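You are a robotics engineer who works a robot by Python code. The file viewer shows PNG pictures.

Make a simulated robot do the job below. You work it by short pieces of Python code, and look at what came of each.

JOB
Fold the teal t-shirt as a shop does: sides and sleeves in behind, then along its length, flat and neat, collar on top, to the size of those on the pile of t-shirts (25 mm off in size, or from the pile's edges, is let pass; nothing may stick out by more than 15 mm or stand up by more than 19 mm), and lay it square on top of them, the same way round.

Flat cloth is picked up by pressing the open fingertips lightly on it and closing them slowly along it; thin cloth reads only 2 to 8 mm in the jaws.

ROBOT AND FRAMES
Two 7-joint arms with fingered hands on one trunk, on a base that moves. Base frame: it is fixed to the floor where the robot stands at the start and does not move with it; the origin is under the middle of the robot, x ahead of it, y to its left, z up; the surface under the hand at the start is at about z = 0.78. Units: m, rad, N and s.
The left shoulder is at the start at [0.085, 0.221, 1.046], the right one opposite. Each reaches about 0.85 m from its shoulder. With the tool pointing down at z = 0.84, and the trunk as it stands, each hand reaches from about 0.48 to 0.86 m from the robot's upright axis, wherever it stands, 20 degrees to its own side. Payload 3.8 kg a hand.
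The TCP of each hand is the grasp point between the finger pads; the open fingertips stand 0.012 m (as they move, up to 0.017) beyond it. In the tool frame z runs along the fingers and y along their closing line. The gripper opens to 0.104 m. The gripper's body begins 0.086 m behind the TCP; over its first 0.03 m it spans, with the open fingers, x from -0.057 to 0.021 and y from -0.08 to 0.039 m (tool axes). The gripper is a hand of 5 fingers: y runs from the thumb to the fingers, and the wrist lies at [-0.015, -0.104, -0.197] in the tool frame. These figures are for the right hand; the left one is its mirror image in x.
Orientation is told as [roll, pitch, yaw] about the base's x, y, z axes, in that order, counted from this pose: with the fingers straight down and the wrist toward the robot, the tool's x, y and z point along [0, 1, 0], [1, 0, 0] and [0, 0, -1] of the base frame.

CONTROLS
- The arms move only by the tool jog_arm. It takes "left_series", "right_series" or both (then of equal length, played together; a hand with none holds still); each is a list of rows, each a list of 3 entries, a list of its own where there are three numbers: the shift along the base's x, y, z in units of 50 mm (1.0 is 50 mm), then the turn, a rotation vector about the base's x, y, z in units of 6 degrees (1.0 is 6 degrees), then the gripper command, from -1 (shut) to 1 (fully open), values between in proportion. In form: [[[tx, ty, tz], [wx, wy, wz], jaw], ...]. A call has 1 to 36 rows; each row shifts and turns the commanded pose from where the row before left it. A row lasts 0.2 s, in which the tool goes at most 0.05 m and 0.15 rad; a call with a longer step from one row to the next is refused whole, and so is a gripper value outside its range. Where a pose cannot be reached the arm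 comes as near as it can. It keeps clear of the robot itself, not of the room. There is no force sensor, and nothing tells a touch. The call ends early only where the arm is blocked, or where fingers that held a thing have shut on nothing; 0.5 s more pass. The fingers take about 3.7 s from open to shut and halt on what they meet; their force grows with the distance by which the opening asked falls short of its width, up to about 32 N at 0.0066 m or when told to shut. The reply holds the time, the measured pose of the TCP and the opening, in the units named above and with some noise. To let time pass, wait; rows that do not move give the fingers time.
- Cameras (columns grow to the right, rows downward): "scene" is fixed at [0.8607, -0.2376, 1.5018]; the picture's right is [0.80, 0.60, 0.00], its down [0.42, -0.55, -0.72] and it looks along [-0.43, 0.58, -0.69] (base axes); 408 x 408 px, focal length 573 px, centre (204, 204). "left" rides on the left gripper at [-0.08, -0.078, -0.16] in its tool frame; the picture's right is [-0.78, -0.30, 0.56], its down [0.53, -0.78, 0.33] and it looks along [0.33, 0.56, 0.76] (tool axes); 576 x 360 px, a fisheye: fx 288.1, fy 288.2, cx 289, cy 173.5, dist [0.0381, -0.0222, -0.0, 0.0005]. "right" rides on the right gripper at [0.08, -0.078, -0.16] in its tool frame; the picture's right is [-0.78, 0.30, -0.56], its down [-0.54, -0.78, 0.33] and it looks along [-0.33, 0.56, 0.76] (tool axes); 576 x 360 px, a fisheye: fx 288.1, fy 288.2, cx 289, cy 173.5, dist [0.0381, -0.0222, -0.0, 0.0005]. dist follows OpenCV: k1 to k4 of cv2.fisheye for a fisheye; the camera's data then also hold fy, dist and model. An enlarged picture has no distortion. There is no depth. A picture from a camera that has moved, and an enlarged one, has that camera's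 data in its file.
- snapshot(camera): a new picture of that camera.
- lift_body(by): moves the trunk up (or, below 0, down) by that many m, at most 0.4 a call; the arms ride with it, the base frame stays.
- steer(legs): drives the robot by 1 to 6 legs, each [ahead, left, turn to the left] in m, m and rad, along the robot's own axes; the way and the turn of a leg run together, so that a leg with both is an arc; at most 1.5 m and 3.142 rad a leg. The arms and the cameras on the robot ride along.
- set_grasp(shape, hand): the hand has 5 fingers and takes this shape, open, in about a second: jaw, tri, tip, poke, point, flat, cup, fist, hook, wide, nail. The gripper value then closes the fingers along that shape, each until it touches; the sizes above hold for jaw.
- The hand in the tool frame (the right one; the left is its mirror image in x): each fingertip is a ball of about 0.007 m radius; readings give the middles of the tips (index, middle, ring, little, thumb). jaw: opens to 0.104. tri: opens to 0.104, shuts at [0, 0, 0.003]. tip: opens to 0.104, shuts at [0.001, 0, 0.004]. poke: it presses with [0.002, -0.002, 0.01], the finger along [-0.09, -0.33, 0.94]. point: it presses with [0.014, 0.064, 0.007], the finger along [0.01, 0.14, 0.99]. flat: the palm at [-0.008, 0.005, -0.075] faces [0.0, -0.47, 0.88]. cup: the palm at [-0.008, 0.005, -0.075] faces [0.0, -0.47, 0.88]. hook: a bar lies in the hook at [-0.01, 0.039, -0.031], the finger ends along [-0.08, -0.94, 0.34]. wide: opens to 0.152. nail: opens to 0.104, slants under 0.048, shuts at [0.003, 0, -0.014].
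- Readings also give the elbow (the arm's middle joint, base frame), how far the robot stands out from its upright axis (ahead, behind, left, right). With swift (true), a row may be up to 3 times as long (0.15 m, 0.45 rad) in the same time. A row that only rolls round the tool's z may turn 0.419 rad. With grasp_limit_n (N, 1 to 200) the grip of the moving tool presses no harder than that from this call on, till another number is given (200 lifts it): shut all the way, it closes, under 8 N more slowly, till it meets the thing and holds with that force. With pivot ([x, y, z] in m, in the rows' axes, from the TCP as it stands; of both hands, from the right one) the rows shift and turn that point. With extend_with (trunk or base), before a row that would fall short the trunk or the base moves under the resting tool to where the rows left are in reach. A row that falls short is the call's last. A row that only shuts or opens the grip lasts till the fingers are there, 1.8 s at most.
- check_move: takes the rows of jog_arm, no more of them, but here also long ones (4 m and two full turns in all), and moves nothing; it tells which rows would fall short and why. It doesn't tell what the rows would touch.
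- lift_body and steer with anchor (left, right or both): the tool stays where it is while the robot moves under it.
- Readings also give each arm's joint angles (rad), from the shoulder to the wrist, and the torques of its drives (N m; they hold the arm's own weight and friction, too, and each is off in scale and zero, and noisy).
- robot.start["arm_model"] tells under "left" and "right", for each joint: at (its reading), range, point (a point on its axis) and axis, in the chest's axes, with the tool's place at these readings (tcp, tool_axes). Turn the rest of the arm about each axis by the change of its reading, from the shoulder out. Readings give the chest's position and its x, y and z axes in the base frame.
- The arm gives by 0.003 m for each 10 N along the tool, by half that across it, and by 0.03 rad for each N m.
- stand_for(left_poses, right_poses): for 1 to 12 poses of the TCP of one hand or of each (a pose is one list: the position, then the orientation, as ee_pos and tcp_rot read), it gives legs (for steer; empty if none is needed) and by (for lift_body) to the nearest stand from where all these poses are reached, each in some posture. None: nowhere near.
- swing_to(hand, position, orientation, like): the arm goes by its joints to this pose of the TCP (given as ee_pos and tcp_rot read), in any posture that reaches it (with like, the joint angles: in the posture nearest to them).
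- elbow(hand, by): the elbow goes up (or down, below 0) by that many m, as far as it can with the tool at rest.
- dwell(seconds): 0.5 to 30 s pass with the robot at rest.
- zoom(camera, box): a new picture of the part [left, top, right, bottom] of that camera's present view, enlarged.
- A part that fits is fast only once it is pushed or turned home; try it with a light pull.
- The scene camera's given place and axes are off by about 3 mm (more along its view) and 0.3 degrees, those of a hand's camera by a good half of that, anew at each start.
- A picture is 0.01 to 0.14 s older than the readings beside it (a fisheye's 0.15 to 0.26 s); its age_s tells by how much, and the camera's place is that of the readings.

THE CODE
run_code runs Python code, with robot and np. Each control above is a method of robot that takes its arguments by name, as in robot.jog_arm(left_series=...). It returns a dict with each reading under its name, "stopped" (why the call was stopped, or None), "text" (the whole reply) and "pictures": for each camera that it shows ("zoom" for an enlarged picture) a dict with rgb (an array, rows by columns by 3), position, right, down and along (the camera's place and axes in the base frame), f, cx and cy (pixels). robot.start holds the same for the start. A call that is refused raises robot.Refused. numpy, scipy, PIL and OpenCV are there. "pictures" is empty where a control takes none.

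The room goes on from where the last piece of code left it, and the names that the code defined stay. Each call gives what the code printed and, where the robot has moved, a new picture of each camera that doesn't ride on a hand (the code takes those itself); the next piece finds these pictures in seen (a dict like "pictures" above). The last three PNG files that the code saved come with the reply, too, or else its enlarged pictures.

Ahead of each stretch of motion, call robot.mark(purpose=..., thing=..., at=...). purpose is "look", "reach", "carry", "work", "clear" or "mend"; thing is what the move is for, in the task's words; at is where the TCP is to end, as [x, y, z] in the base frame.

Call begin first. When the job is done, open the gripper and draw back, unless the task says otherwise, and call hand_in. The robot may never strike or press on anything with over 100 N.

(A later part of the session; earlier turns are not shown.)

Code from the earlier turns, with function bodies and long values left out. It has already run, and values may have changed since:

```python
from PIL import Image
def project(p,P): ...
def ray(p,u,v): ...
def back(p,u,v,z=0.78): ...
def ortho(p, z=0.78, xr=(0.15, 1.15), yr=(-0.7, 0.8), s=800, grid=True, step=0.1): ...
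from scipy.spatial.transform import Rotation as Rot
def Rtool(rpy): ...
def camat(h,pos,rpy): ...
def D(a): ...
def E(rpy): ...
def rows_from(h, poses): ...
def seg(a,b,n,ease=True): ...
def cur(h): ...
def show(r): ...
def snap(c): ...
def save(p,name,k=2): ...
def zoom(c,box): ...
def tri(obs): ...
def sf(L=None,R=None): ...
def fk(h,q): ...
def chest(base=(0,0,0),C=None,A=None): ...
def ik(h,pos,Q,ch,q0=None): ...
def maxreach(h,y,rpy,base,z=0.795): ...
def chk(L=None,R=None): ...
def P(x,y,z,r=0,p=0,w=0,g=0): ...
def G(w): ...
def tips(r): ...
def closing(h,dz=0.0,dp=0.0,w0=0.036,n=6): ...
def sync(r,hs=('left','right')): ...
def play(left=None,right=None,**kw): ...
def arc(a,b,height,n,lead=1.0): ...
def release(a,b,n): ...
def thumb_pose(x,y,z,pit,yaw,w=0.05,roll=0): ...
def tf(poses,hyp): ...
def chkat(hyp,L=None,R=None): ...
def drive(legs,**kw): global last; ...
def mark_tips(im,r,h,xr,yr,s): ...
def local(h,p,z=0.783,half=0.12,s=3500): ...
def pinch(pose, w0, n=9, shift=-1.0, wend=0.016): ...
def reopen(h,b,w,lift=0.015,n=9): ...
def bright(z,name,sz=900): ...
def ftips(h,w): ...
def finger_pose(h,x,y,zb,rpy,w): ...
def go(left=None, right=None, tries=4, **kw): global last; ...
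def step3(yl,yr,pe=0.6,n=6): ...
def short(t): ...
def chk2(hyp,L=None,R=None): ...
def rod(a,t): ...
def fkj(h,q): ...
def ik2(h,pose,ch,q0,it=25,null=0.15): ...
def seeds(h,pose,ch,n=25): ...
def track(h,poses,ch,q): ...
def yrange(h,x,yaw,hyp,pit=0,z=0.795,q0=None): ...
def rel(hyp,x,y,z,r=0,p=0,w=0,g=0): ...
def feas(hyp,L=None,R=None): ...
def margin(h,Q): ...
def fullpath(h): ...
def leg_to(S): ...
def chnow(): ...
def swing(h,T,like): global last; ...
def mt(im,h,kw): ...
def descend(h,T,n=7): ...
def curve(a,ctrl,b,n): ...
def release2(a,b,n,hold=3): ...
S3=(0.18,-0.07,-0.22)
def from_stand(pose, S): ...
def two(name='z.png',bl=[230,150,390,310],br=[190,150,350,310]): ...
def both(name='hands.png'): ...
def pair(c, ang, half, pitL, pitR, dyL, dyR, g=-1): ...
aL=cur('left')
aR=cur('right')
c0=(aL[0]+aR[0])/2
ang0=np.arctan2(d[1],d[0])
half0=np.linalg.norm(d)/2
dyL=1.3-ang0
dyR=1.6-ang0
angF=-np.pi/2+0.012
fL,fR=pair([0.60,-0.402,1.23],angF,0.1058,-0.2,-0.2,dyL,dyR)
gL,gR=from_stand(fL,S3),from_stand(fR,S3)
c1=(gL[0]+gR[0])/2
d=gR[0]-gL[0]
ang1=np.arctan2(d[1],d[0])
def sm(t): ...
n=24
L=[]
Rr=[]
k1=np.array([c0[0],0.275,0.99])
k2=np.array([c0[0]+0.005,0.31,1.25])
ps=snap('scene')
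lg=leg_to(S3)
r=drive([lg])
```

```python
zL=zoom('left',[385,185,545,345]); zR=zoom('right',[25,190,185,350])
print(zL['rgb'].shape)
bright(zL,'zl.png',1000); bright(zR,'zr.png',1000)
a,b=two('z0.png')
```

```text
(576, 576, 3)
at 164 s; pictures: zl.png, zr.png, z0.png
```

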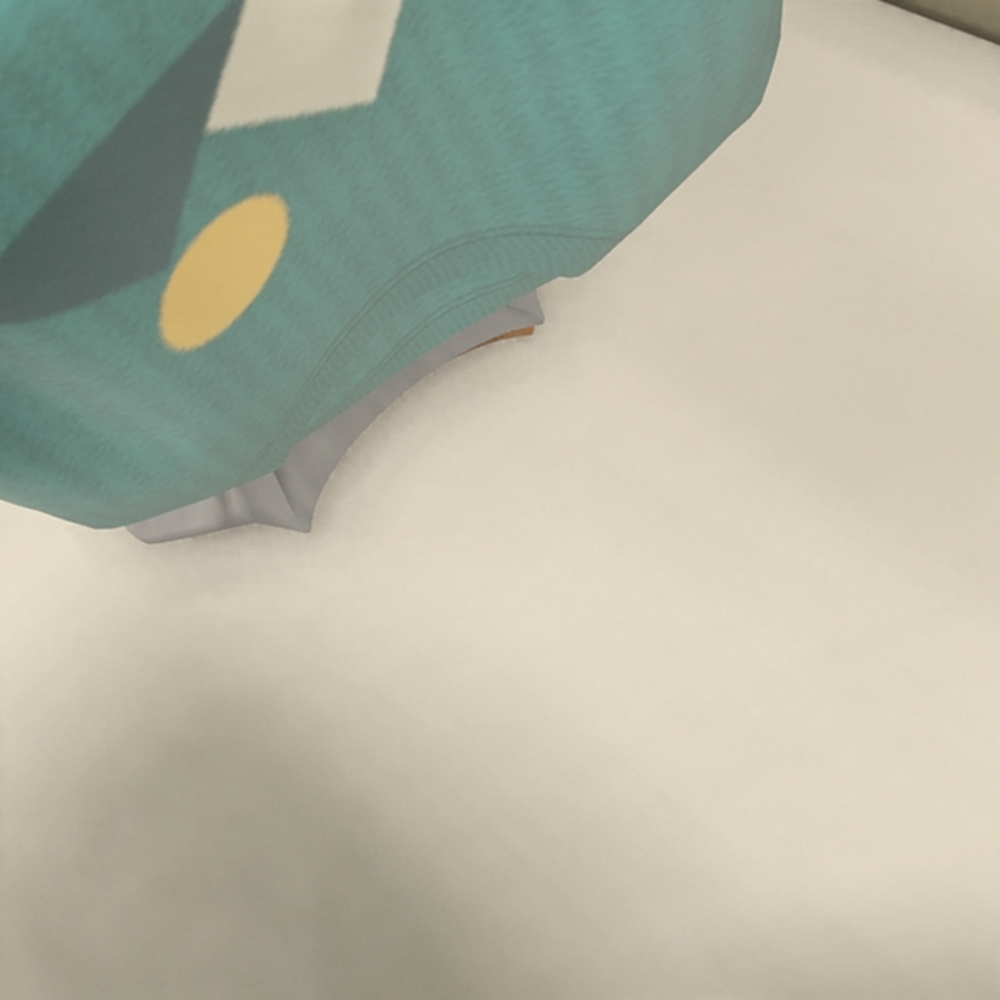

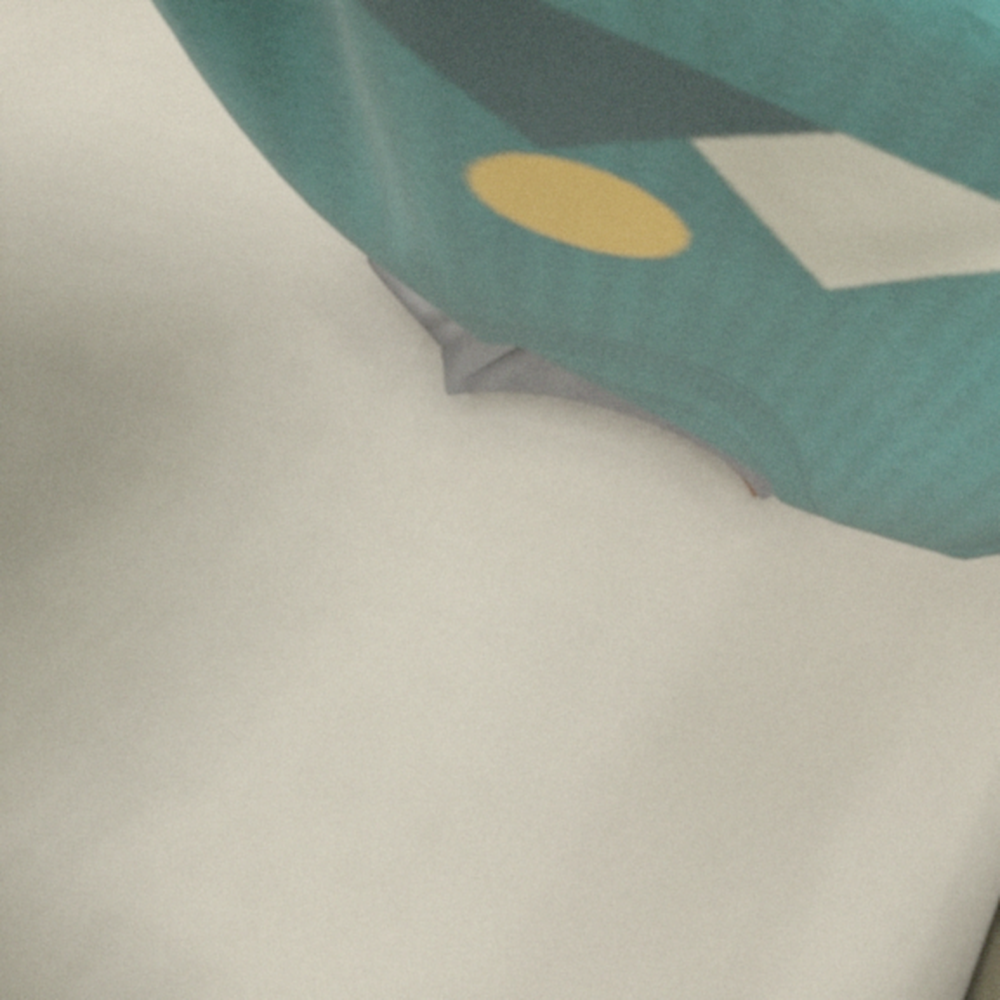

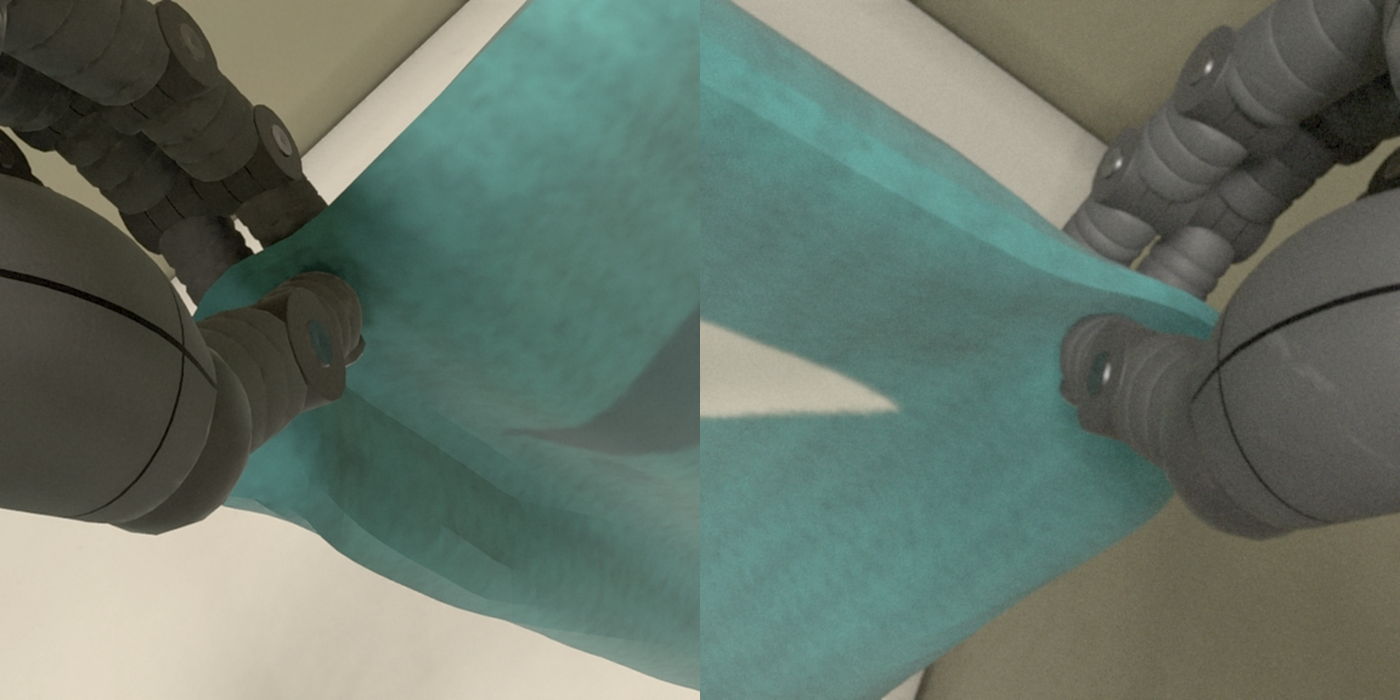

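```python
k=0.576
def T2(a,b): return tri([(zL,a[0]*k,a[1]*k),(zR,b[0]*k,b[1]*k)])
print('pile tip L',T2((310,532),(450,393)))
print('pile tip R',T2((543,322),(768,497)))
print('orange tip R',T2((533,333),(754,496)))
print('pile shoulder L',T2((148,543),(372,265)))
print('white apex',T2((378,102),(828,290)))
print('white/dark meet',T2((207,132),(692,141)))
print('dark apex',T2((168,268),(545,147)))
print('sun',T2((225,272),(578,205)))
print('teal tip R',T2((575,277),(775,497)))
print('teal tip L',T2((275,470),(490,343)))
print('teal sh R',T2((755,113),(965,559)))
print('teal sh L',T2((105,528),(365,255)))
print(zL['position'],zR['position'])
```

```text
pile tip L (array([ 0.5792, -0.3243,  0.7386]), [0.0033, 0.0033])
pile tip R (array([ 0.5886, -0.4895,  0.7205]), [0.003, 0.003])
orange tip R (array([ 0.5877, -0.4825,  0.7175]), [0.0025, 0.0025])
pile shoulder L (array([ 0.6217, -0.2518,  0.7287]), [0.0018, 0.0018])
white apex (array([ 0.5955, -0.44  ,  1.0567]), [0.003, 0.003])
white/dark meet (array([ 0.5918, -0.3891,  1.1238]), [0.0027, 0.0027])
dark apex (array([ 0.5871, -0.3577,  1.0883]), [0.003, 0.003])
sun (array([ 0.584 , -0.3694,  1.0669]), [0.003, 0.003])
teal tip R (array([ 0.5675, -0.4787,  0.8666]), [0.0029, 0.0029])
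teal tip L (array([ 0.5915, -0.3354,  0.819 ]), [0.0026, 0.0026])
teal sh R (array([ 0.5744, -0.5798,  0.8505]), [0.0025, 0.0025])
teal sh L (array([ 0.6355, -0.2389,  0.7173]), [0.0071, 0.0071])
[ 0.4718 -0.3418  1.3689] [ 0.4925 -0.4286  1.3722]
at 164 s; pictures: none, as the robot has not moved
```

```python
pts={'tipL':((310,532),(450,393)),'tipR':((543,322),(768,497)),'shL':((148,543),(372,265))}
for n,(a,b) in pts.items():
    print(n,np.round(back(zL,a[0]*k,a[1]*k,0.808),4),np.round(back(zR,b[0]*k,b[1]*k,0.808),4))
from scipy.optimize import least_squares
def rot_cam(p,rv):
    q=dict(p); Q=Rot.from_rotvec(rv)
    for key in ['right','down','along']: q[key]=Q.apply(p[key])
    return q
def res(v):
    A=rot_cam(zL,[v[0],v[1],0]); B=rot_cam(zR,[-v[0],-v[1],0]); o=[]
    for n,(a,b) in pts.items(): o+=list((back(A,a[0]*k,a[1]*k,0.808)-back(B,b[0]*k,b[1]*k,0.808))[:2])
    return o
s=least_squares(res,[0,0]); print(np.degrees(s.x),np.round(s.fun,4))
A=rot_cam(zL,[s.x[0],s.x[1],0]); B=rot_cam(zR,[-s.x[0],-s.x[1],0])
def T3(a,b): return tri([(A,a[0]*k,a[1]*k),(B,b[0]*k,b[1]*k)])
for n,ab in {**pts,'white apex':((378,102),(828,290)),'meet':((207,132),(692,141)),'dark apex':((168,268),(545,147)),'sun':((225,272),(578,205)),'teal tipR':((575,277),(775,497)),'teal tipL':((275,470),(490,343)),'teal shR':((755,113),(965,559)),'neck':((430,255),(690,365))}.items(): print(n,T3(*ab))
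```

```text
tipL [ 0.5644 -0.3268  0.808 ] [ 0.5726 -0.3352  0.808 ]
tipR [ 0.5702 -0.47    0.808 ] [ 0.5784 -0.4809  0.808 ]
shL [ 0.6015 -0.2633  0.808 ] [ 0.6073 -0.2732  0.808 ]
[-0.4871 -0.3687] [-0.0009 -0.0012 -0.0004  0.0009  0.0013  0.0001]
tipL (array([ 0.5677, -0.3315,  0.8136]), [0.0006, 0.0006])
tipR (array([ 0.5754, -0.4766,  0.8017]), [0.0001, 0.0001])
shL (array([ 0.6042, -0.2684,  0.8096]), [0.0006, 0.0006])
white apex (array([ 0.5882, -0.4365,  1.0772]), [0.0013, 0.0013])
meet (array([ 0.5864, -0.389 ,  1.1364]), [0.0014, 0.0014])
dark apex (array([ 0.5812, -0.3592,  1.1045]), [0.0016, 0.0016])
sun (array([ 0.5779, -0.3703,  1.0854]), [0.0016, 0.0016])
teal tipR (array([ 0.559 , -0.4694,  0.9172]), [0.0005, 0.0005])
teal tipL (array([ 0.5799, -0.3406,  0.8777]), [0.0002, 0.0002])
teal shR (array([ 0.564 , -0.558 ,  0.9095]), [0.0001, 0.0001])
neck (array([ 0.5615, -0.4163,  1.0444]), [0.0026, 0.0026])
at 164 s; pictures: none, as the robot has not moved
```

```python
hR=np.array([0.7098,0.1455,1.23]); ang=-0.6788
ax=np.array([np.cos(ang),np.sin(ang),0]); fw=np.array([-np.sin(ang),np.cos(ang),0])
for n,(u,v) in {'front low corner a':(607,735),'front corner b':(565,722),'front corner c':(620,715),'hem corner a':(645,686),'hem corner b':(688,635),'hem c':(628,680),'tipR':(515,655),'tipL':(470,483)}.items():
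    out=[]
    for z in [0.89,0.91,0.93,0.95]:
        X=back(ps,u/2,v/2,z)-hR; out.append((z,round(float(X@fw),3),round(float(X@ax),3)))
    print(n,out)
from scipy.optimize import brentq
def dragx(h,mu,Ls=0.305):
    if h>=Ls: return 0.
    f=lambda l: l+np.sqrt(h*h+2*mu*l*h)-Ls
    l=brentq(f,0,Ls); a=mu*l
    return l+a*np.arccosh(1+h/a)
for h in [0.3,0.28,0.25,0.2,0.15,0.1,0.06,0.03]: print(h,[round(dragx(h,m),3) for m in (0.1,0.3,0.6,1.0)])
p=snap('right'); print(p.keys())
```

```text
front low corner a [(0.89, -0.001, 0.04), (0.91, -0.008, 0.05), (0.93, -0.014, 0.06), (0.95, -0.021, 0.071)]
front corner b [(0.89, -0.022, 0.025), (0.91, -0.028, 0.036), (0.93, -0.034, 0.047), (0.95, -0.04, 0.058)]
front corner c [(0.89, 0.012, 0.029), (0.91, 0.005, 0.04), (0.93, -0.002, 0.05), (0.95, -0.009, 0.061)]
hem corner a [(0.89, 0.034, 0.014), (0.91, 0.026, 0.025), (0.93, 0.019, 0.036), (0.95, 0.011, 0.048)]
hem corner b [(0.89, 0.076, -0.015), (0.91, 0.066, -0.002), (0.93, 0.057, 0.01), (0.95, 0.048, 0.022)]
hem c [(0.89, 0.026, 0.007), (0.91, 0.018, 0.019), (0.93, 0.011, 0.03), (0.95, 0.003, 0.042)]
tipR [(0.89, -0.037, -0.027), (0.91, -0.042, -0.015), (0.93, -0.047, -0.002), (0.95, -0.053, 0.01)]
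tipL [(0.89, -0.023, -0.175), (0.91, -0.028, -0.158), (0.93, -0.034, -0.14), (0.95, -0.04, -0.123)]
0.3 [np.float64(0.008), np.float64(0.011), np.float64(0.014), np.float64(0.016)]
0.28 [np.float64(0.035), np.float64(0.046), np.float64(0.055), np.float64(0.061)]
0.25 [np.float64(0.073), np.float64(0.09), np.float64(0.103), np.float64(0.112)]
0.2 [np.float64(0.132), np.float64(0.153), np.float64(0.168), np.float64(0.178)]
0.15 [np.float64(0.186), np.float64(0.207), np.float64(0.22), np.float64(0.229)]
0.1 [np.float64(0.235), np.float64(0.251), np.float64(0.261), np.float64(0.266)]
0.06 [np.float64(0.27), np.float64(0.28), np.float64(0.285), np.float64(0.288)]
0.03 [np.float64(0.292), np.float64(0.296), np.float64(0.298), np.float64(0.3)]
dict_keys(['position', 'right', 'down', 'along', 'f', 'cx', 'cy', 'fy', 'dist', 'model', 'age_s', 'rgb'])
at 164 s; pictures: none, as the robot has not moved
```

```python
from scipy.interpolate import CubicSpline
aL=cur('left'); aR=cur('right')
c0=(aL[0]+aR[0])/2; d=aR[0]-aL[0]; angA=np.arctan2(d[1],d[0]); print(c0,angA,np.linalg.norm(d)/2)
W=np.array([[c0[0],c0[2]],[0.578,1.19],[0.565,1.15],[0.578,1.118],[0.62,1.096],[0.675,1.067],[0.745,1.018],[0.803,0.968],[0.85,0.918],[0.882,0.877],[0.90,0.848]])
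sl=np.r_[0,np.cumsum(np.linalg.norm(np.diff(W,axis=0),axis=1))]; cs=CubicSpline(sl,W,bc_type='natural'); print(sl)
def lay(s0,s1,n,pe,p0=-0.2,ease=0.5):
    L=[];Rr=[]
    for i in range(1,n+1):
        t=i/n; s=s0+(s1-s0)*((1-ease)*t+ease*(0.5-0.5*np.cos(np.pi*t))); x,z=cs(s); q=s/sl[-1]
        y=c0[1]+(-0.4025-c0[1])*sm(q*4)+0.012*max(x-0.6,0)
        pt=p0+(pe-p0)*sm((q-0.4)/0.6)
        a,b=pair([x,y,z],angA+(angF-angA)*sm(q*4),0.1058,pt,pt,dyL,dyR); L.append(a); Rr.append(b)
    return L,Rr
for pe in [0.1,0,-0.1,-0.18,-0.25]:
    L,Rr=lay(0,sl[-1],32,pe); print(pe,chk(L,Rr))
```

```text
[ 0.6003 -0.4011  1.2295] -1.5509313905437312 0.10572128451735725
[0.     0.0454 0.0874 0.122  0.1694 0.2315 0.317  0.3936 0.4622 0.5142 0.5483]
0.1 left hand would fall short: row 29, 30, 31, 32 (row 29: the arm is stretched; short by 0.009 m and 0.0 rad; the last pose is in reach with the trunk moved by -0.05 m; with extend_with the robot looks for a place from which the rows are in reach) | right hand would fall short: row 29, 30, 31, 32 (row 29: the arm is stretched; short by 0.004 m and 0.0 rad; the last pose is in reach with the trunk moved by -0.05 m; with
0 every row is in reach
-0.1 every row is in reach
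-0.18 every row is in reach
-0.25 every row is in reach
at 164 s; pictures: scene
```

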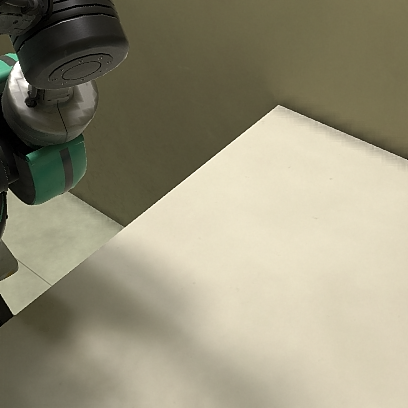

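```python
L,Rr=lay(0,0.235,15,-0.05)
robot.mark(purpose='carry',thing='folded teal t-shirt onto the pile',at=[0.90,-0.505,0.848])
r=go(left=L,right=Rr); tips(r)
pl,pr=both()
zL=zoom('left',[385,200,545,360]); zR=zoom('right',[25,200,185,360])
im=Image.new('RGB',(1600,800))
for i,z in enumerate([zL,zR]):
    a=np.clip((z['rgb']/255.)**0.65*255,0,255).astype(np.uint8); im.paste(Image.fromarray(a).resize((800,800),Image.LANCZOS),(800*i,0))
im.save('z.png')
```

```text
t 167.7 stopped None
left [0.6766, -0.2939, 1.0651] [0.002, -0.2, -0.292] w 0.008 elb [0.5469, 0.089, 1.2108] cmd [ 0.6766 -0.2958  1.0652]
right [0.6795, -0.5065, 1.0653] [0.0, -0.197, 0.014] w 0.0038 elb [0.262, -0.5902, 1.073] cmd [ 0.6792 -0.5074  1.0652]
base [0.1772, -0.067, -0.215] chest [0.2226, -0.0782, 1.0568] [-0.138, 0.319]
left tips [[-0.0063, 0.0115, 0.0034], [0.0099, 0.0104, 0.003], [0.0266, 0.0056, -0.0005], [0.0423, 0.0081, -0.0125], [-0.0043, -0.0047, 0.0015]] tq [12.48, 4.05, 5.96, -2.99, -0.99, 0.12, 0.03]
right tips [[0.0044, 0.0106, 0.0036], [-0.0108, 0.0093, 0.0034], [-0.0281, 0.0053, 0.0015], [-0.042, 0.005, -0.0126], [-0.0031, -0.0083, 0.0025]] tq [12.27, -1.37, 8.59, 0.24, -0.42, 0.82, 0.04]
at 168 s; pictures: scene, hands.png, z.png
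```

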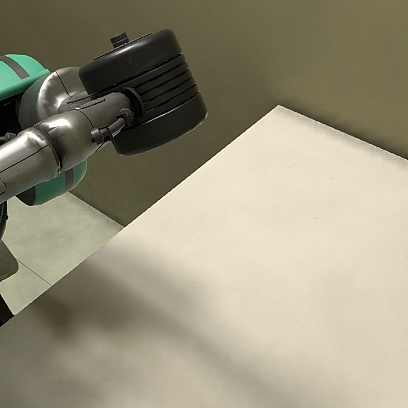

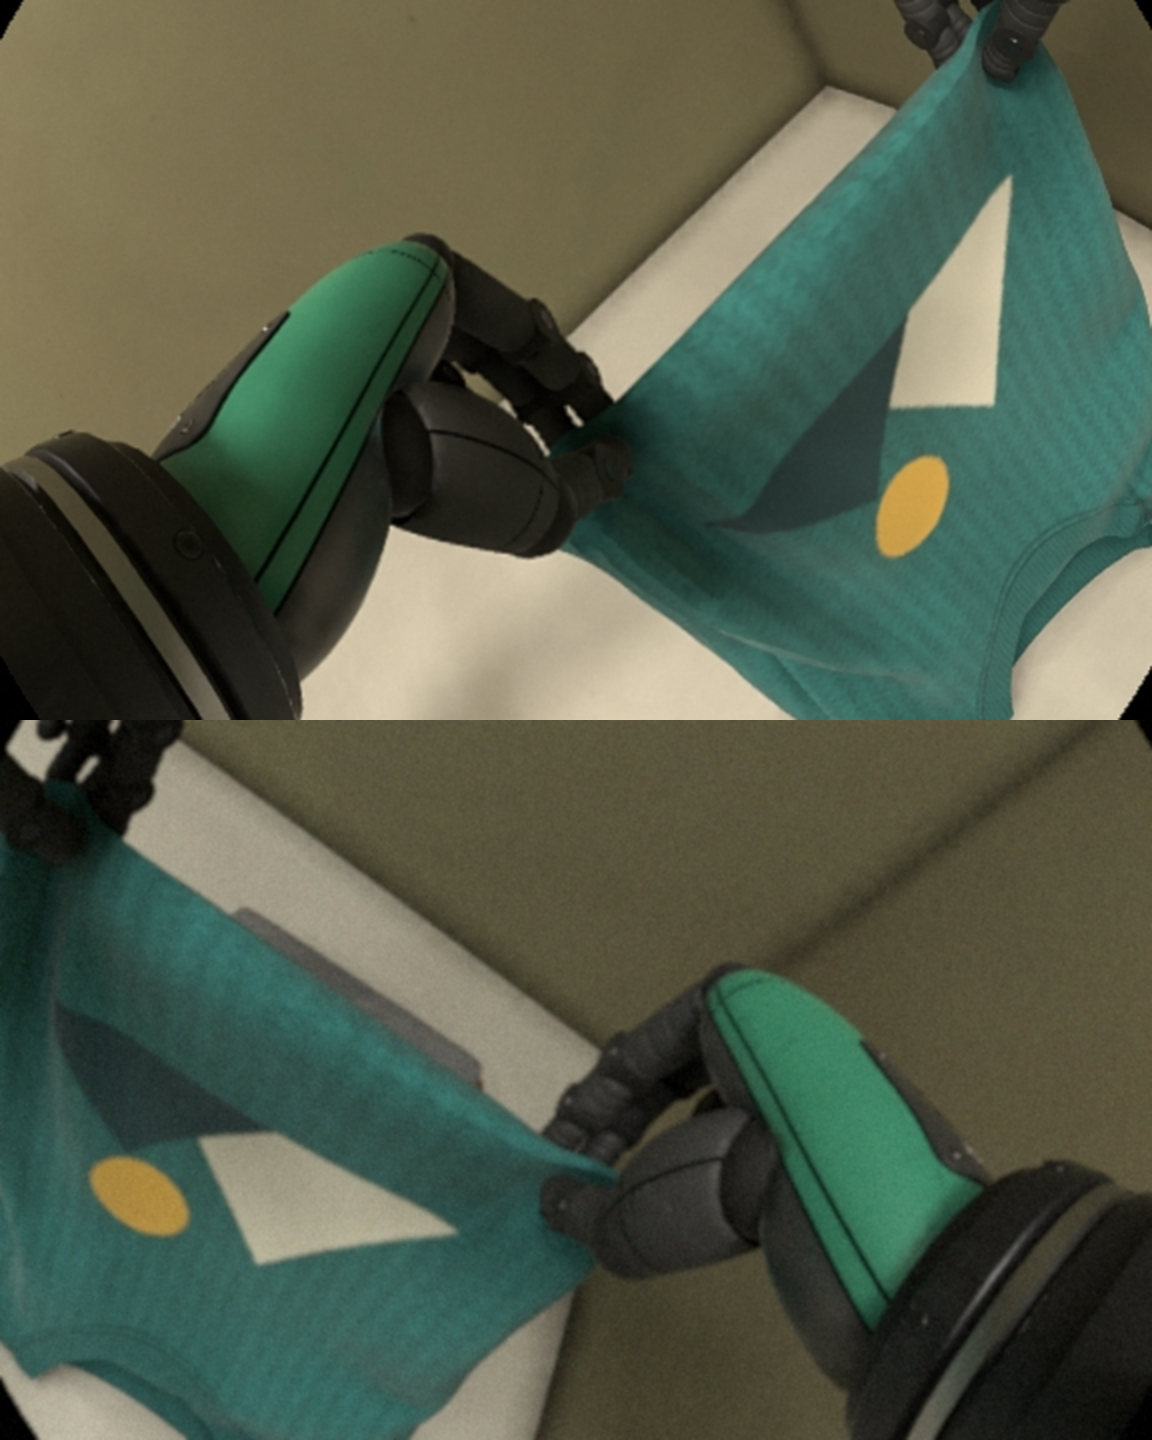

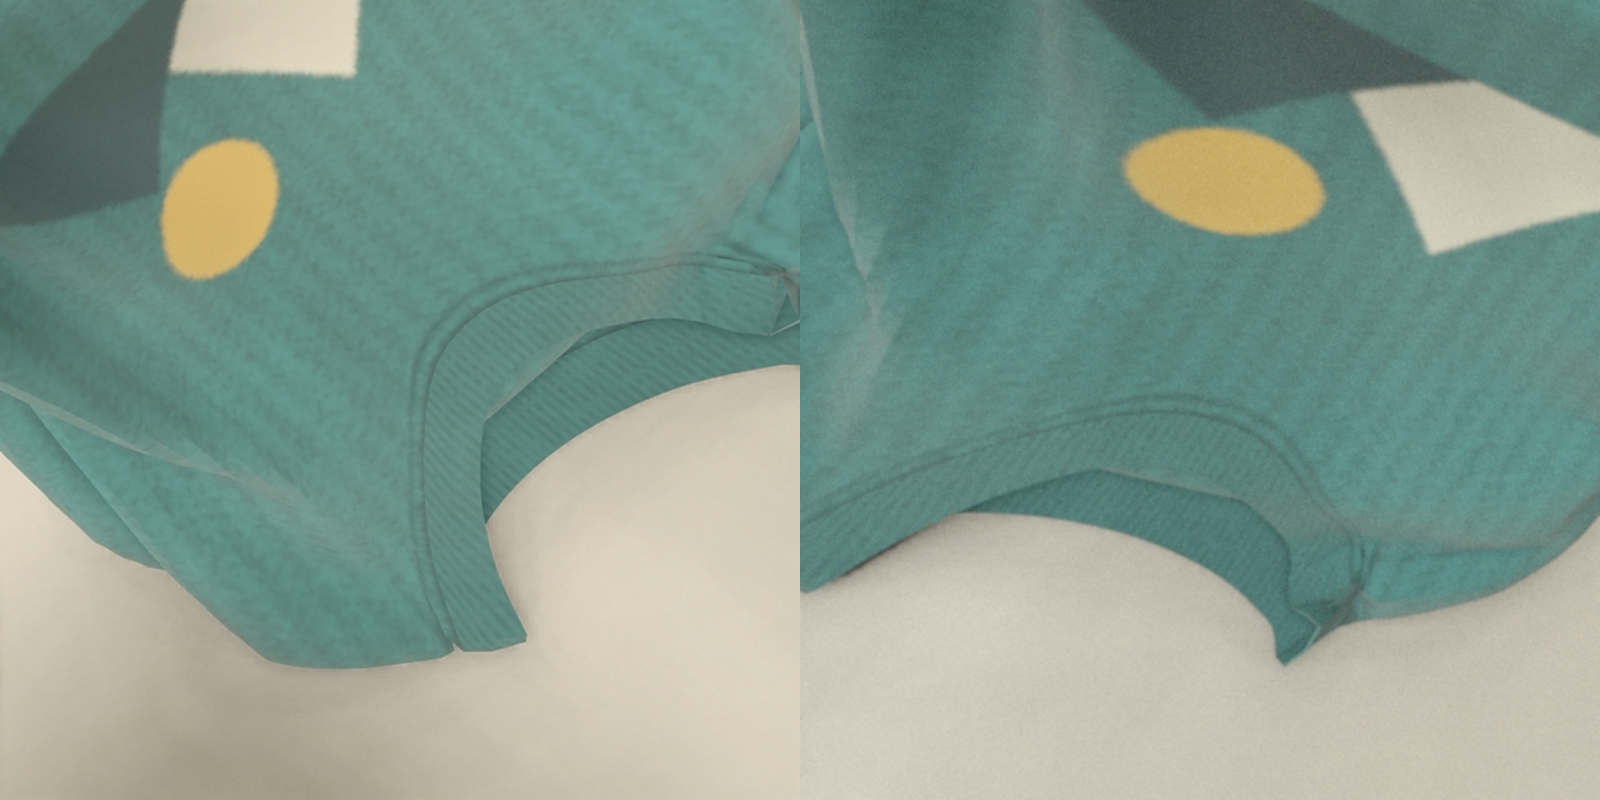

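```python
k2=576/800
for n,(u,v) in {'tipL':(525,640),'shL':(270,660),'hem cornerL':(160,568),'tipR':(790,325),'backneck':(590,430)}.items():
    print('L',n,[np.round(back(zL,u*k2,v*k2,z),3).tolist() for z in (0.81,0.83)])
for n,(u,v) in {'tipR':(483,663),'shR':(720,580),'backneck':(300,525),'tipL':(0,592)}.items():
    print('R',n,[np.round(back(zR,u*k2,v*k2,z),3).tolist() for z in (0.81,0.83)])
zF=zoom('right',[100,60,270,230]); bright(zF,'zf.png',900)
kw=dict(xr=(0.48,1.0),yr=(-0.62,-0.18),s=1600,step=0.05)
a=ortho(pl,z=0.82,**kw); b=ortho(pr,z=0.82,**kw)
im=Image.new('RGB',(a.width*2,a.height)); im.paste(a,(0,0)); im.paste(b,(a.width,0)); im.save('o.png')
```

```text
L tipL [[0.514, -0.334, 0.81], [0.515, -0.335, 0.83]]
L shL [[0.542, -0.262, 0.81], [0.543, -0.266, 0.83]]
L hem cornerL [[0.579, -0.249, 0.81], [0.577, -0.253, 0.83]]
L tipR [[0.532, -0.467, 0.81], [0.533, -0.461, 0.83]]
L backneck [[0.54, -0.401, 0.81], [0.54, -0.398, 0.83]]
R tipR [[0.527, -0.48, 0.81], [0.529, -0.477, 0.83]]
R shR [[0.564, -0.553, 0.81], [0.565, -0.547, 0.83]]
R backneck [[0.55, -0.4, 0.81], [0.551, -0.401, 0.83]]
R tipL [[0.522, -0.345, 0.81], [0.525, -0.35, 0.83]]
at 168 s; pictures: zf.png, o.png
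```

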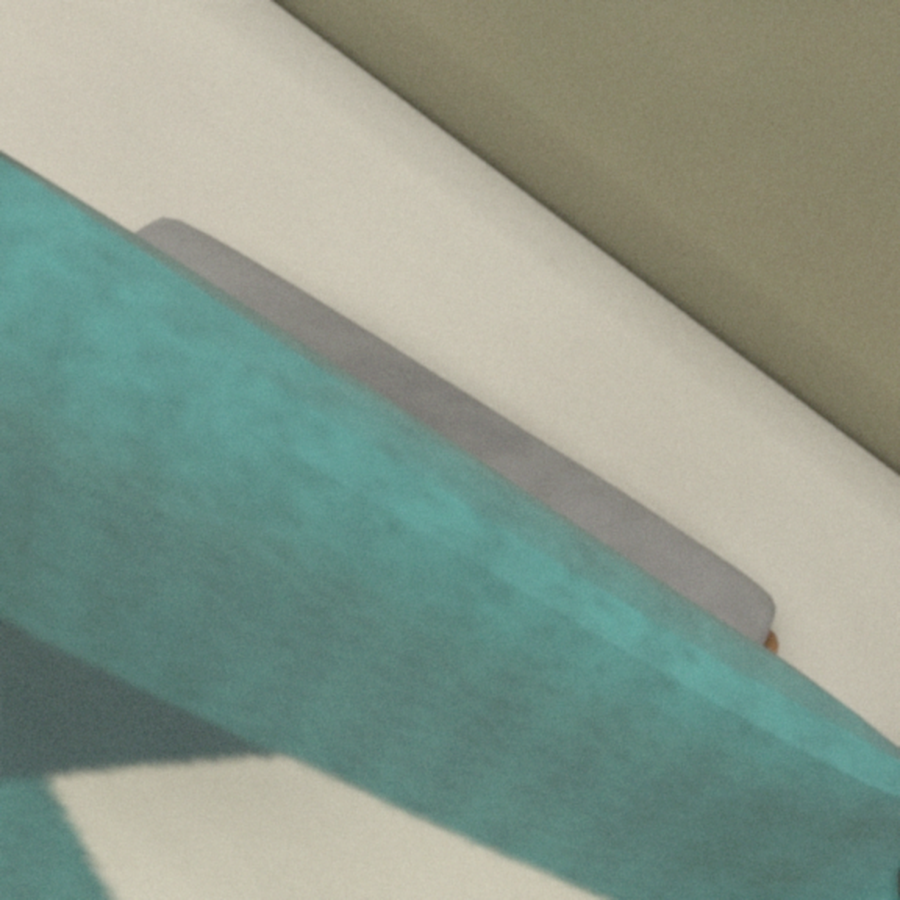

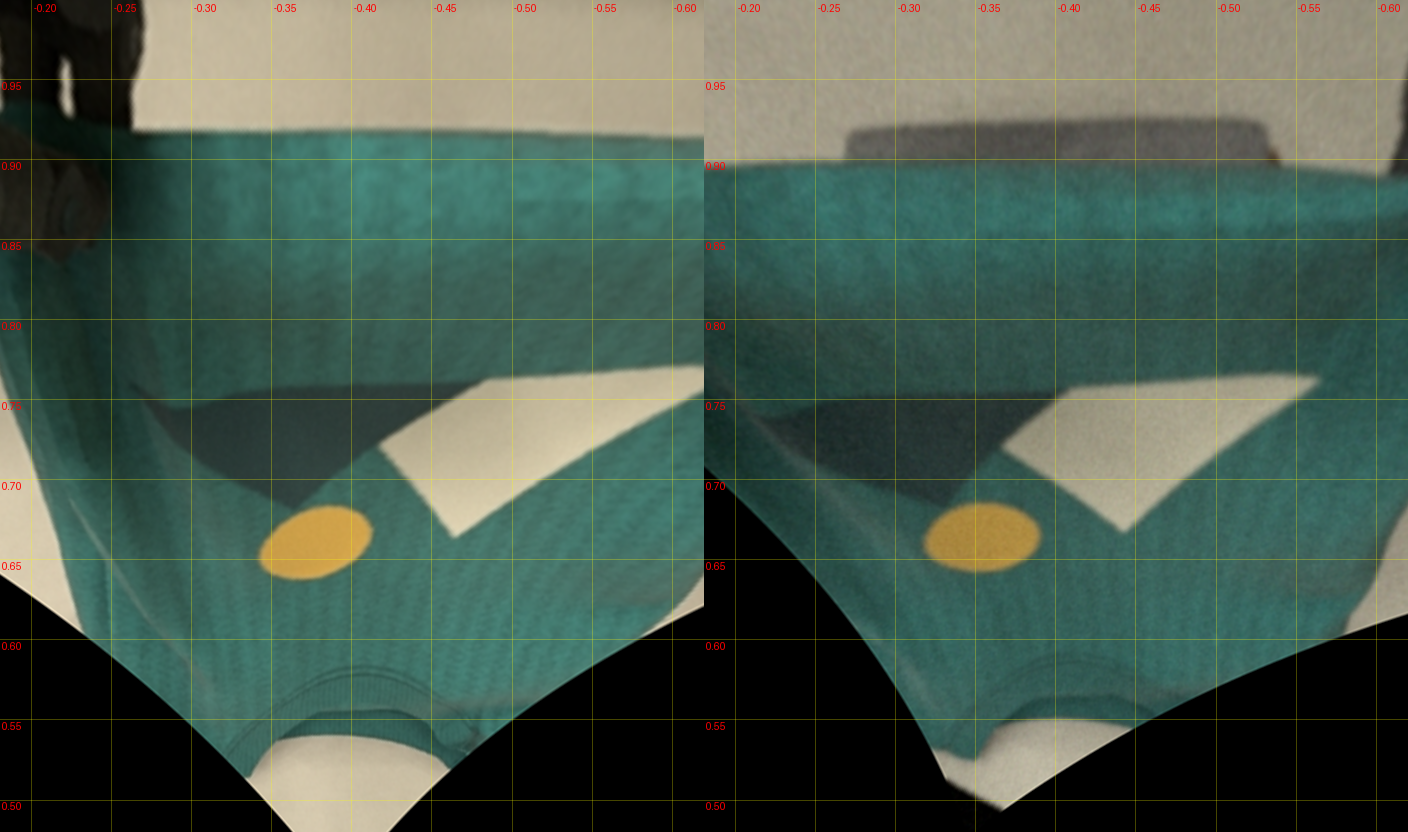

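```python
aL=cur('left'); aR=cur('right'); c0=(aL[0]+aR[0])/2
W=np.array([[c0[0],c0[2]],[0.728,1.052],[0.772,1.018],[0.82,0.968],[0.858,0.918],[0.883,0.877],[0.898,0.848]])
sl=np.r_[0,np.cumsum(np.linalg.norm(np.diff(W,axis=0),axis=1))]; cs=CubicSpline(sl,W,bc_type='natural'); print(sl)
def lay(s0,s1,n,pe=-0.03,p0=-0.2,ease=0.5):
    L=[];Rr=[]
    for i in range(1,n+1):
        t=i/n; s=s0+(s1-s0)*((1-ease)*t+ease*(0.5-0.5*np.cos(np.pi*t))); x,z=cs(s); q=s/sl[-1]
        y=c0[1]+(-0.400-c0[1])*q
        pt=p0+(pe-p0)*sm(q*1.6)
        a,b=pair([x,y,z],angF,0.1058,pt,pt,dyL,dyR); L.append(a); Rr.append(b)
    return L,Rr
L,Rr=lay(0,0.066,7); print(Rr[-1][0])
r=go(left=L,right=Rr); tips(r)
pl,pr=both()
kw=dict(xr=(0.48,1.0),yr=(-0.62,-0.18),s=1600,step=0.05)
a=ortho(pl,z=0.82,**kw); b=ortho(pr,z=0.82,**kw)
im=Image.new('RGB',(a.width*2,a.height)); im.paste(a,(0,0)); im.paste(b,(a.width,0)); im.save('o.png')
zL=zoom('left',[416,200,576,360]); zR=zoom('right',[0,200,160,360])
im=Image.new('RGB',(1600,800))
for i,z in enumerate([zL,zR]):
    a=np.clip((z['rgb']/255.)**0.65*255,0,255).astype(np.uint8); im.paste(Image.fromarray(a).resize((800,800),Image.LANCZOS),(800*i,0))
im.save('z.png')
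```

```text
[0.     0.0518 0.1074 0.1767 0.2395 0.2875 0.3202]
[ 0.7414 -0.507   1.045 ]
t 169.9 stopped None
left [0.7392, -0.2946, 1.0447] [0.003, -0.155, -0.291] w 0.008 elb [0.56, 0.0809, 1.1881] cmd [ 0.7389 -0.2955  1.045 ]
right [0.7423, -0.5059, 1.0446] [-0.004, -0.161, 0.007] w 0.0038 elb [0.3187, -0.575, 1.0739] cmd [ 0.7414 -0.507   1.045 ]
base [0.1772, -0.067, -0.215] chest [0.2227, -0.0783, 1.0573] [-0.138, 0.319]
left tips [[-0.0063, 0.0115, 0.0034], [0.0099, 0.0104, 0.003], [0.0266, 0.0056, -0.0005], [0.0423, 0.0081, -0.0125], [-0.0043, -0.0047, 0.0015]] tq [14.47, 4.05, 6.18, -2.46, -1.04, 0.38, 0.06]
right tips [[0.0044, 0.0106, 0.0036], [-0.0108, 0.0093, 0.0034], [-0.0281, 0.0053, 0.0015], [-0.042, 0.005, -0.0126], [-0.0019, -0.0084, 0.0016]] tq [15.09, -0.93, 8.67, 1.16, -0.35, 0.85, 0.01]
at 170 s; pictures: scene, hands.png, o.png, z.png
```

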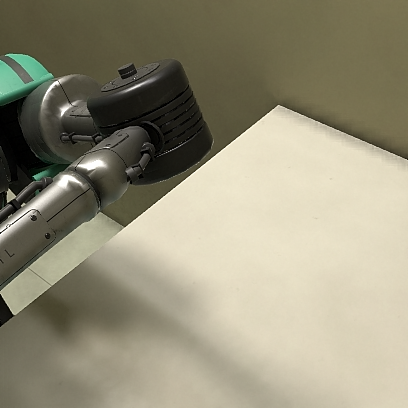

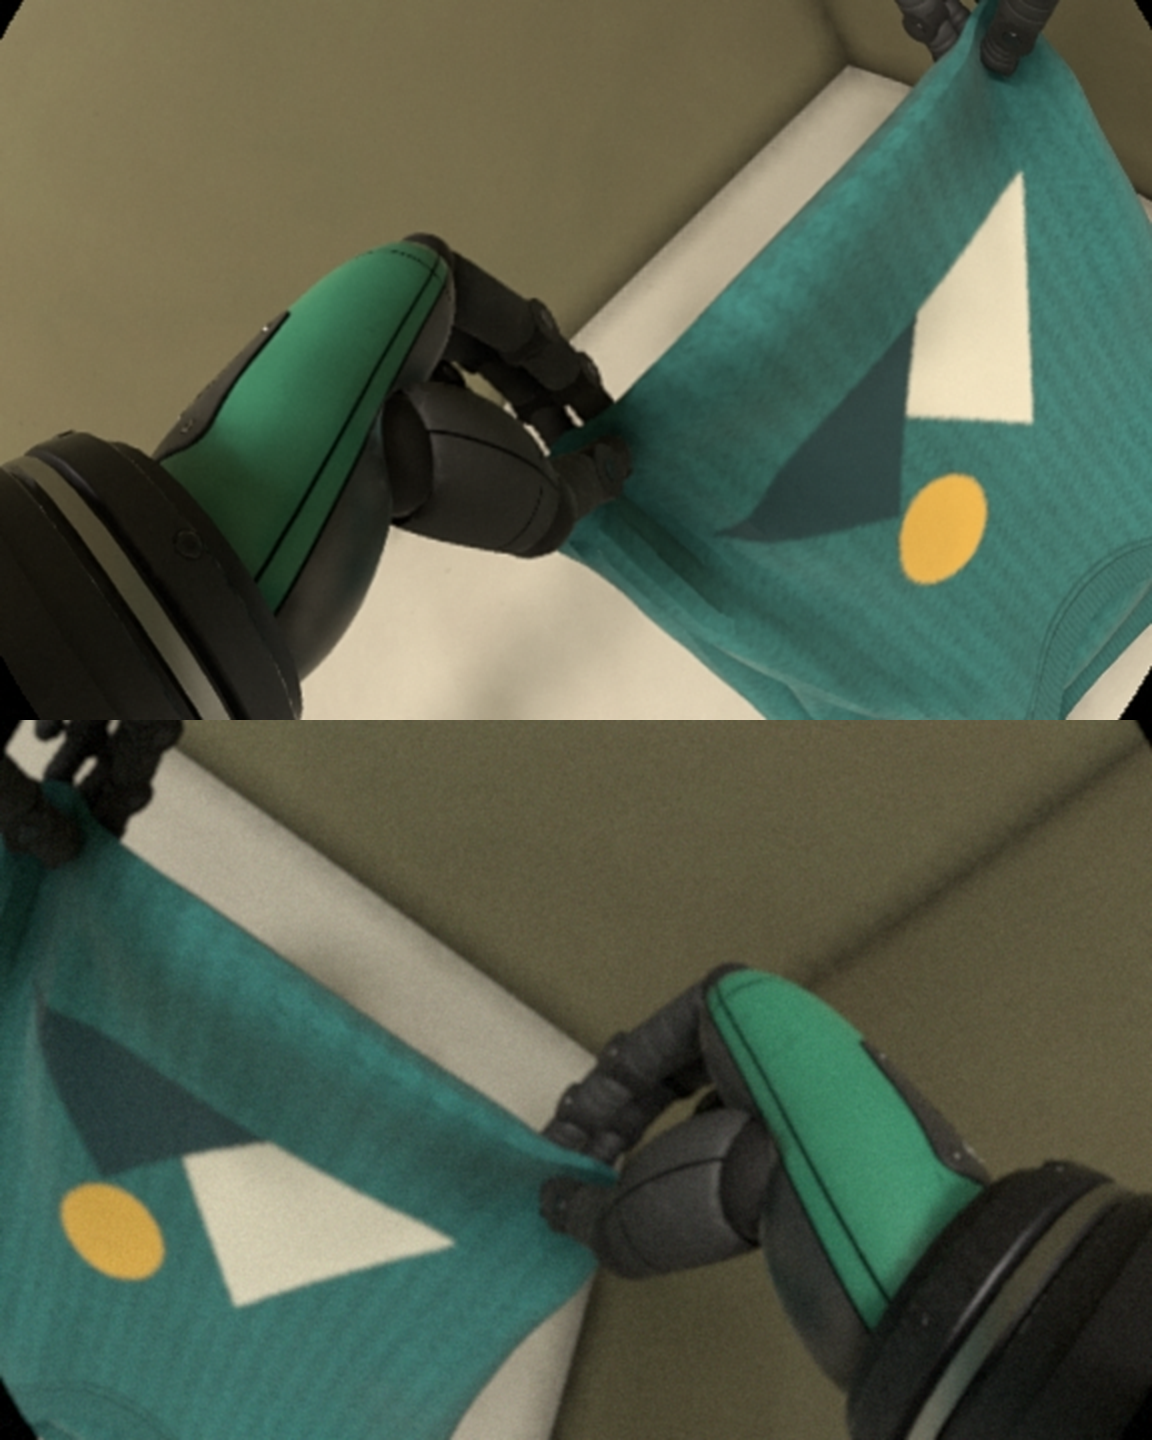

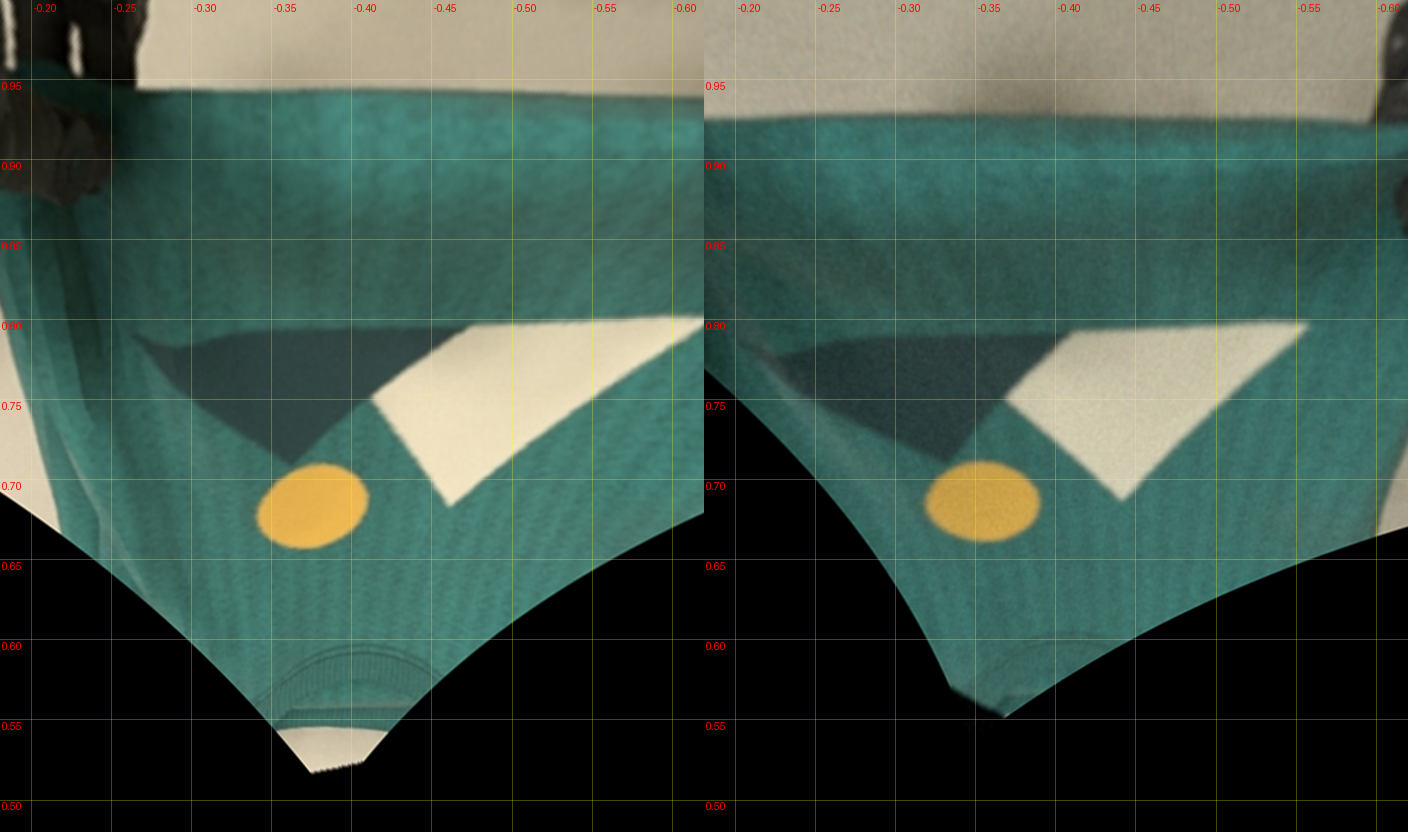

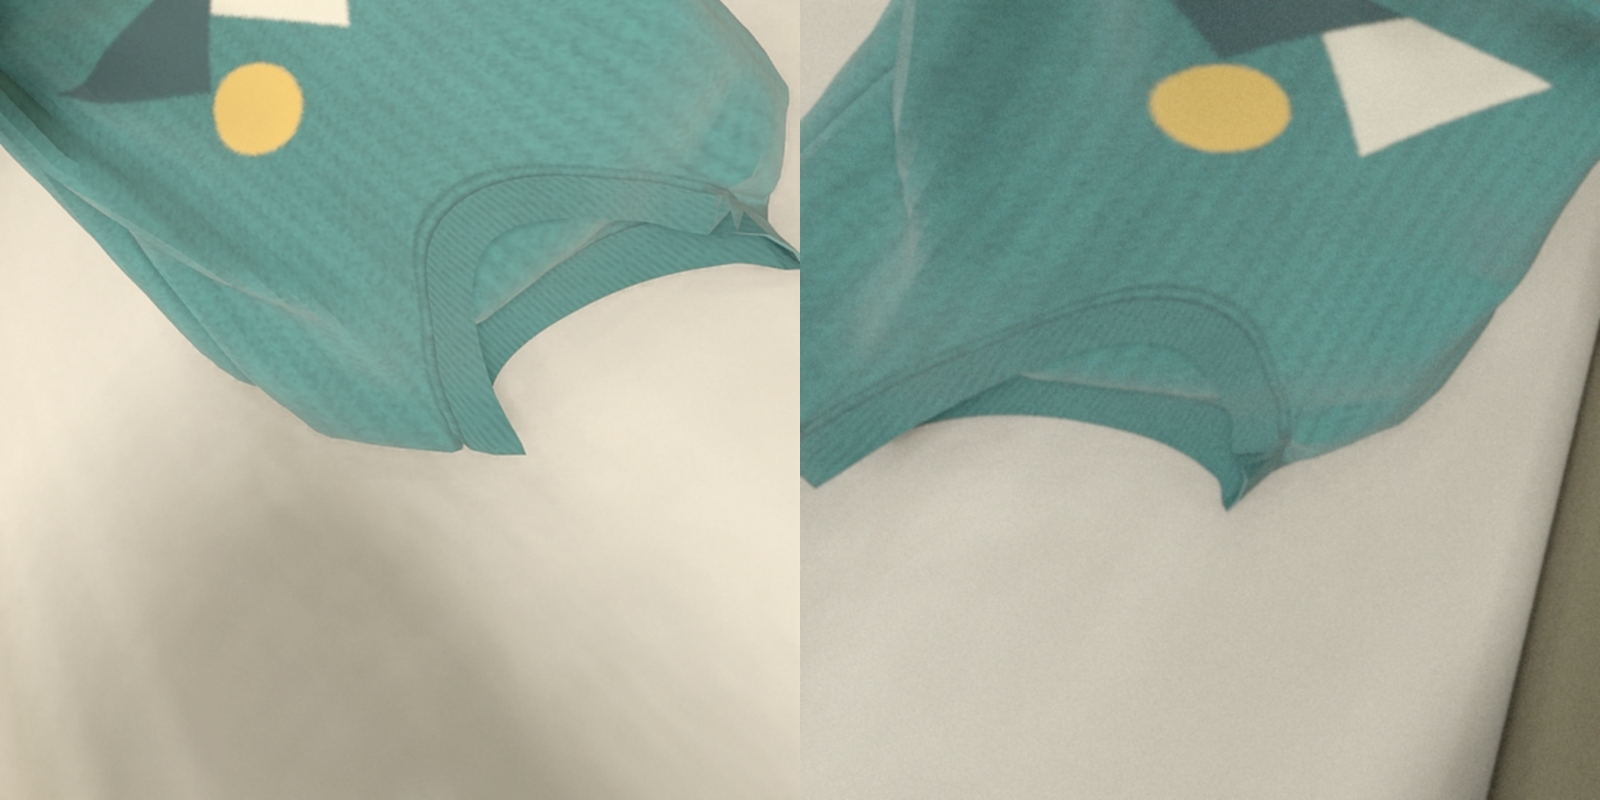

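```python
kw=dict(xr=(0.46,0.8),yr=(-0.62,-0.18),s=1600,step=0.02)
def zo(name='o.png',z=0.82,kw=kw,bl=[416,200,576,360],br=[0,200,160,360]):
    zL=zoom('left',bl); zR=zoom('right',br)
    a=ortho(zL,z=z,**kw); b=ortho(zR,z=z,**kw)
    im=Image.new('RGB',(a.width*2,a.height)); im.paste(a,(0,0)); im.paste(b,(a.width,0)); im.save(name); return zL,zR
zL,zR=zo()
```

```text
at 170 s; pictures: o.png
```

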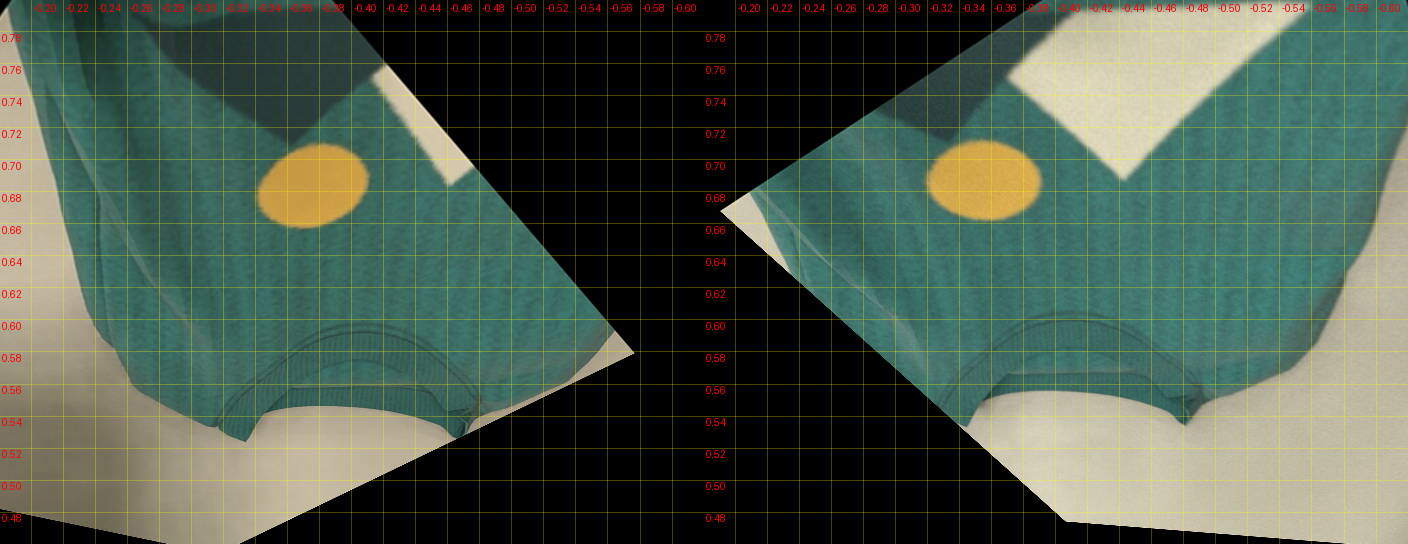

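```python
aL=cur('left'); aR=cur('right'); c0=(aL[0]+aR[0])/2
bL,bR=pair([0.782,-0.401,1.04],angF,0.1058,-0.11,-0.11,dyL,dyR)
r=go(left=seg(aL,bL,7),right=seg(aR,bR,7)); tips(r)
zL,zR=zo()
im=Image.new('RGB',(1600,800))
for i,z in enumerate([zL,zR]):
    a=np.clip((z['rgb']/255.)**0.65*255,0,255).astype(np.uint8); im.paste(Image.fromarray(a).resize((800,800),Image.LANCZOS),(800*i,0))
im.save('z.png')
```

```text
t 172.0 stopped None
left [0.7813, -0.2945, 1.04] [0.002, -0.117, -0.291] w 0.008 elb [0.563, 0.066, 1.176] cmd [ 0.7807 -0.2952  1.04  ]
right [0.784, -0.5055, 1.0398] [-0.004, -0.112, 0.014] w 0.0038 elb [0.3632, -0.5521, 1.081] cmd [ 0.7833 -0.5068  1.04  ]
base [0.1772, -0.067, -0.215] chest [0.2227, -0.078, 1.0577] [-0.138, 0.319]
left tips [[-0.0063, 0.0115, 0.0034], [0.0099, 0.0104, 0.003], [0.0266, 0.0056, -0.0005], [0.0423, 0.0081, -0.0125], [-0.0043, -0.0047, 0.0015]] tq [15.18, 3.43, 5.67, -2.09, -0.95, 0.5, 0.07]
right tips [[0.0044, 0.0106, 0.0036], [-0.0108, 0.0093, 0.0034], [-0.0281, 0.0053, 0.0015], [-0.042, 0.005, -0.0126], [-0.0019, -0.0084, 0.0016]] tq [17.0, -1.19, 8.17, 1.52, -0.26, 0.74, 0.04]
at 172 s; pictures: scene, o.png, z.png
```

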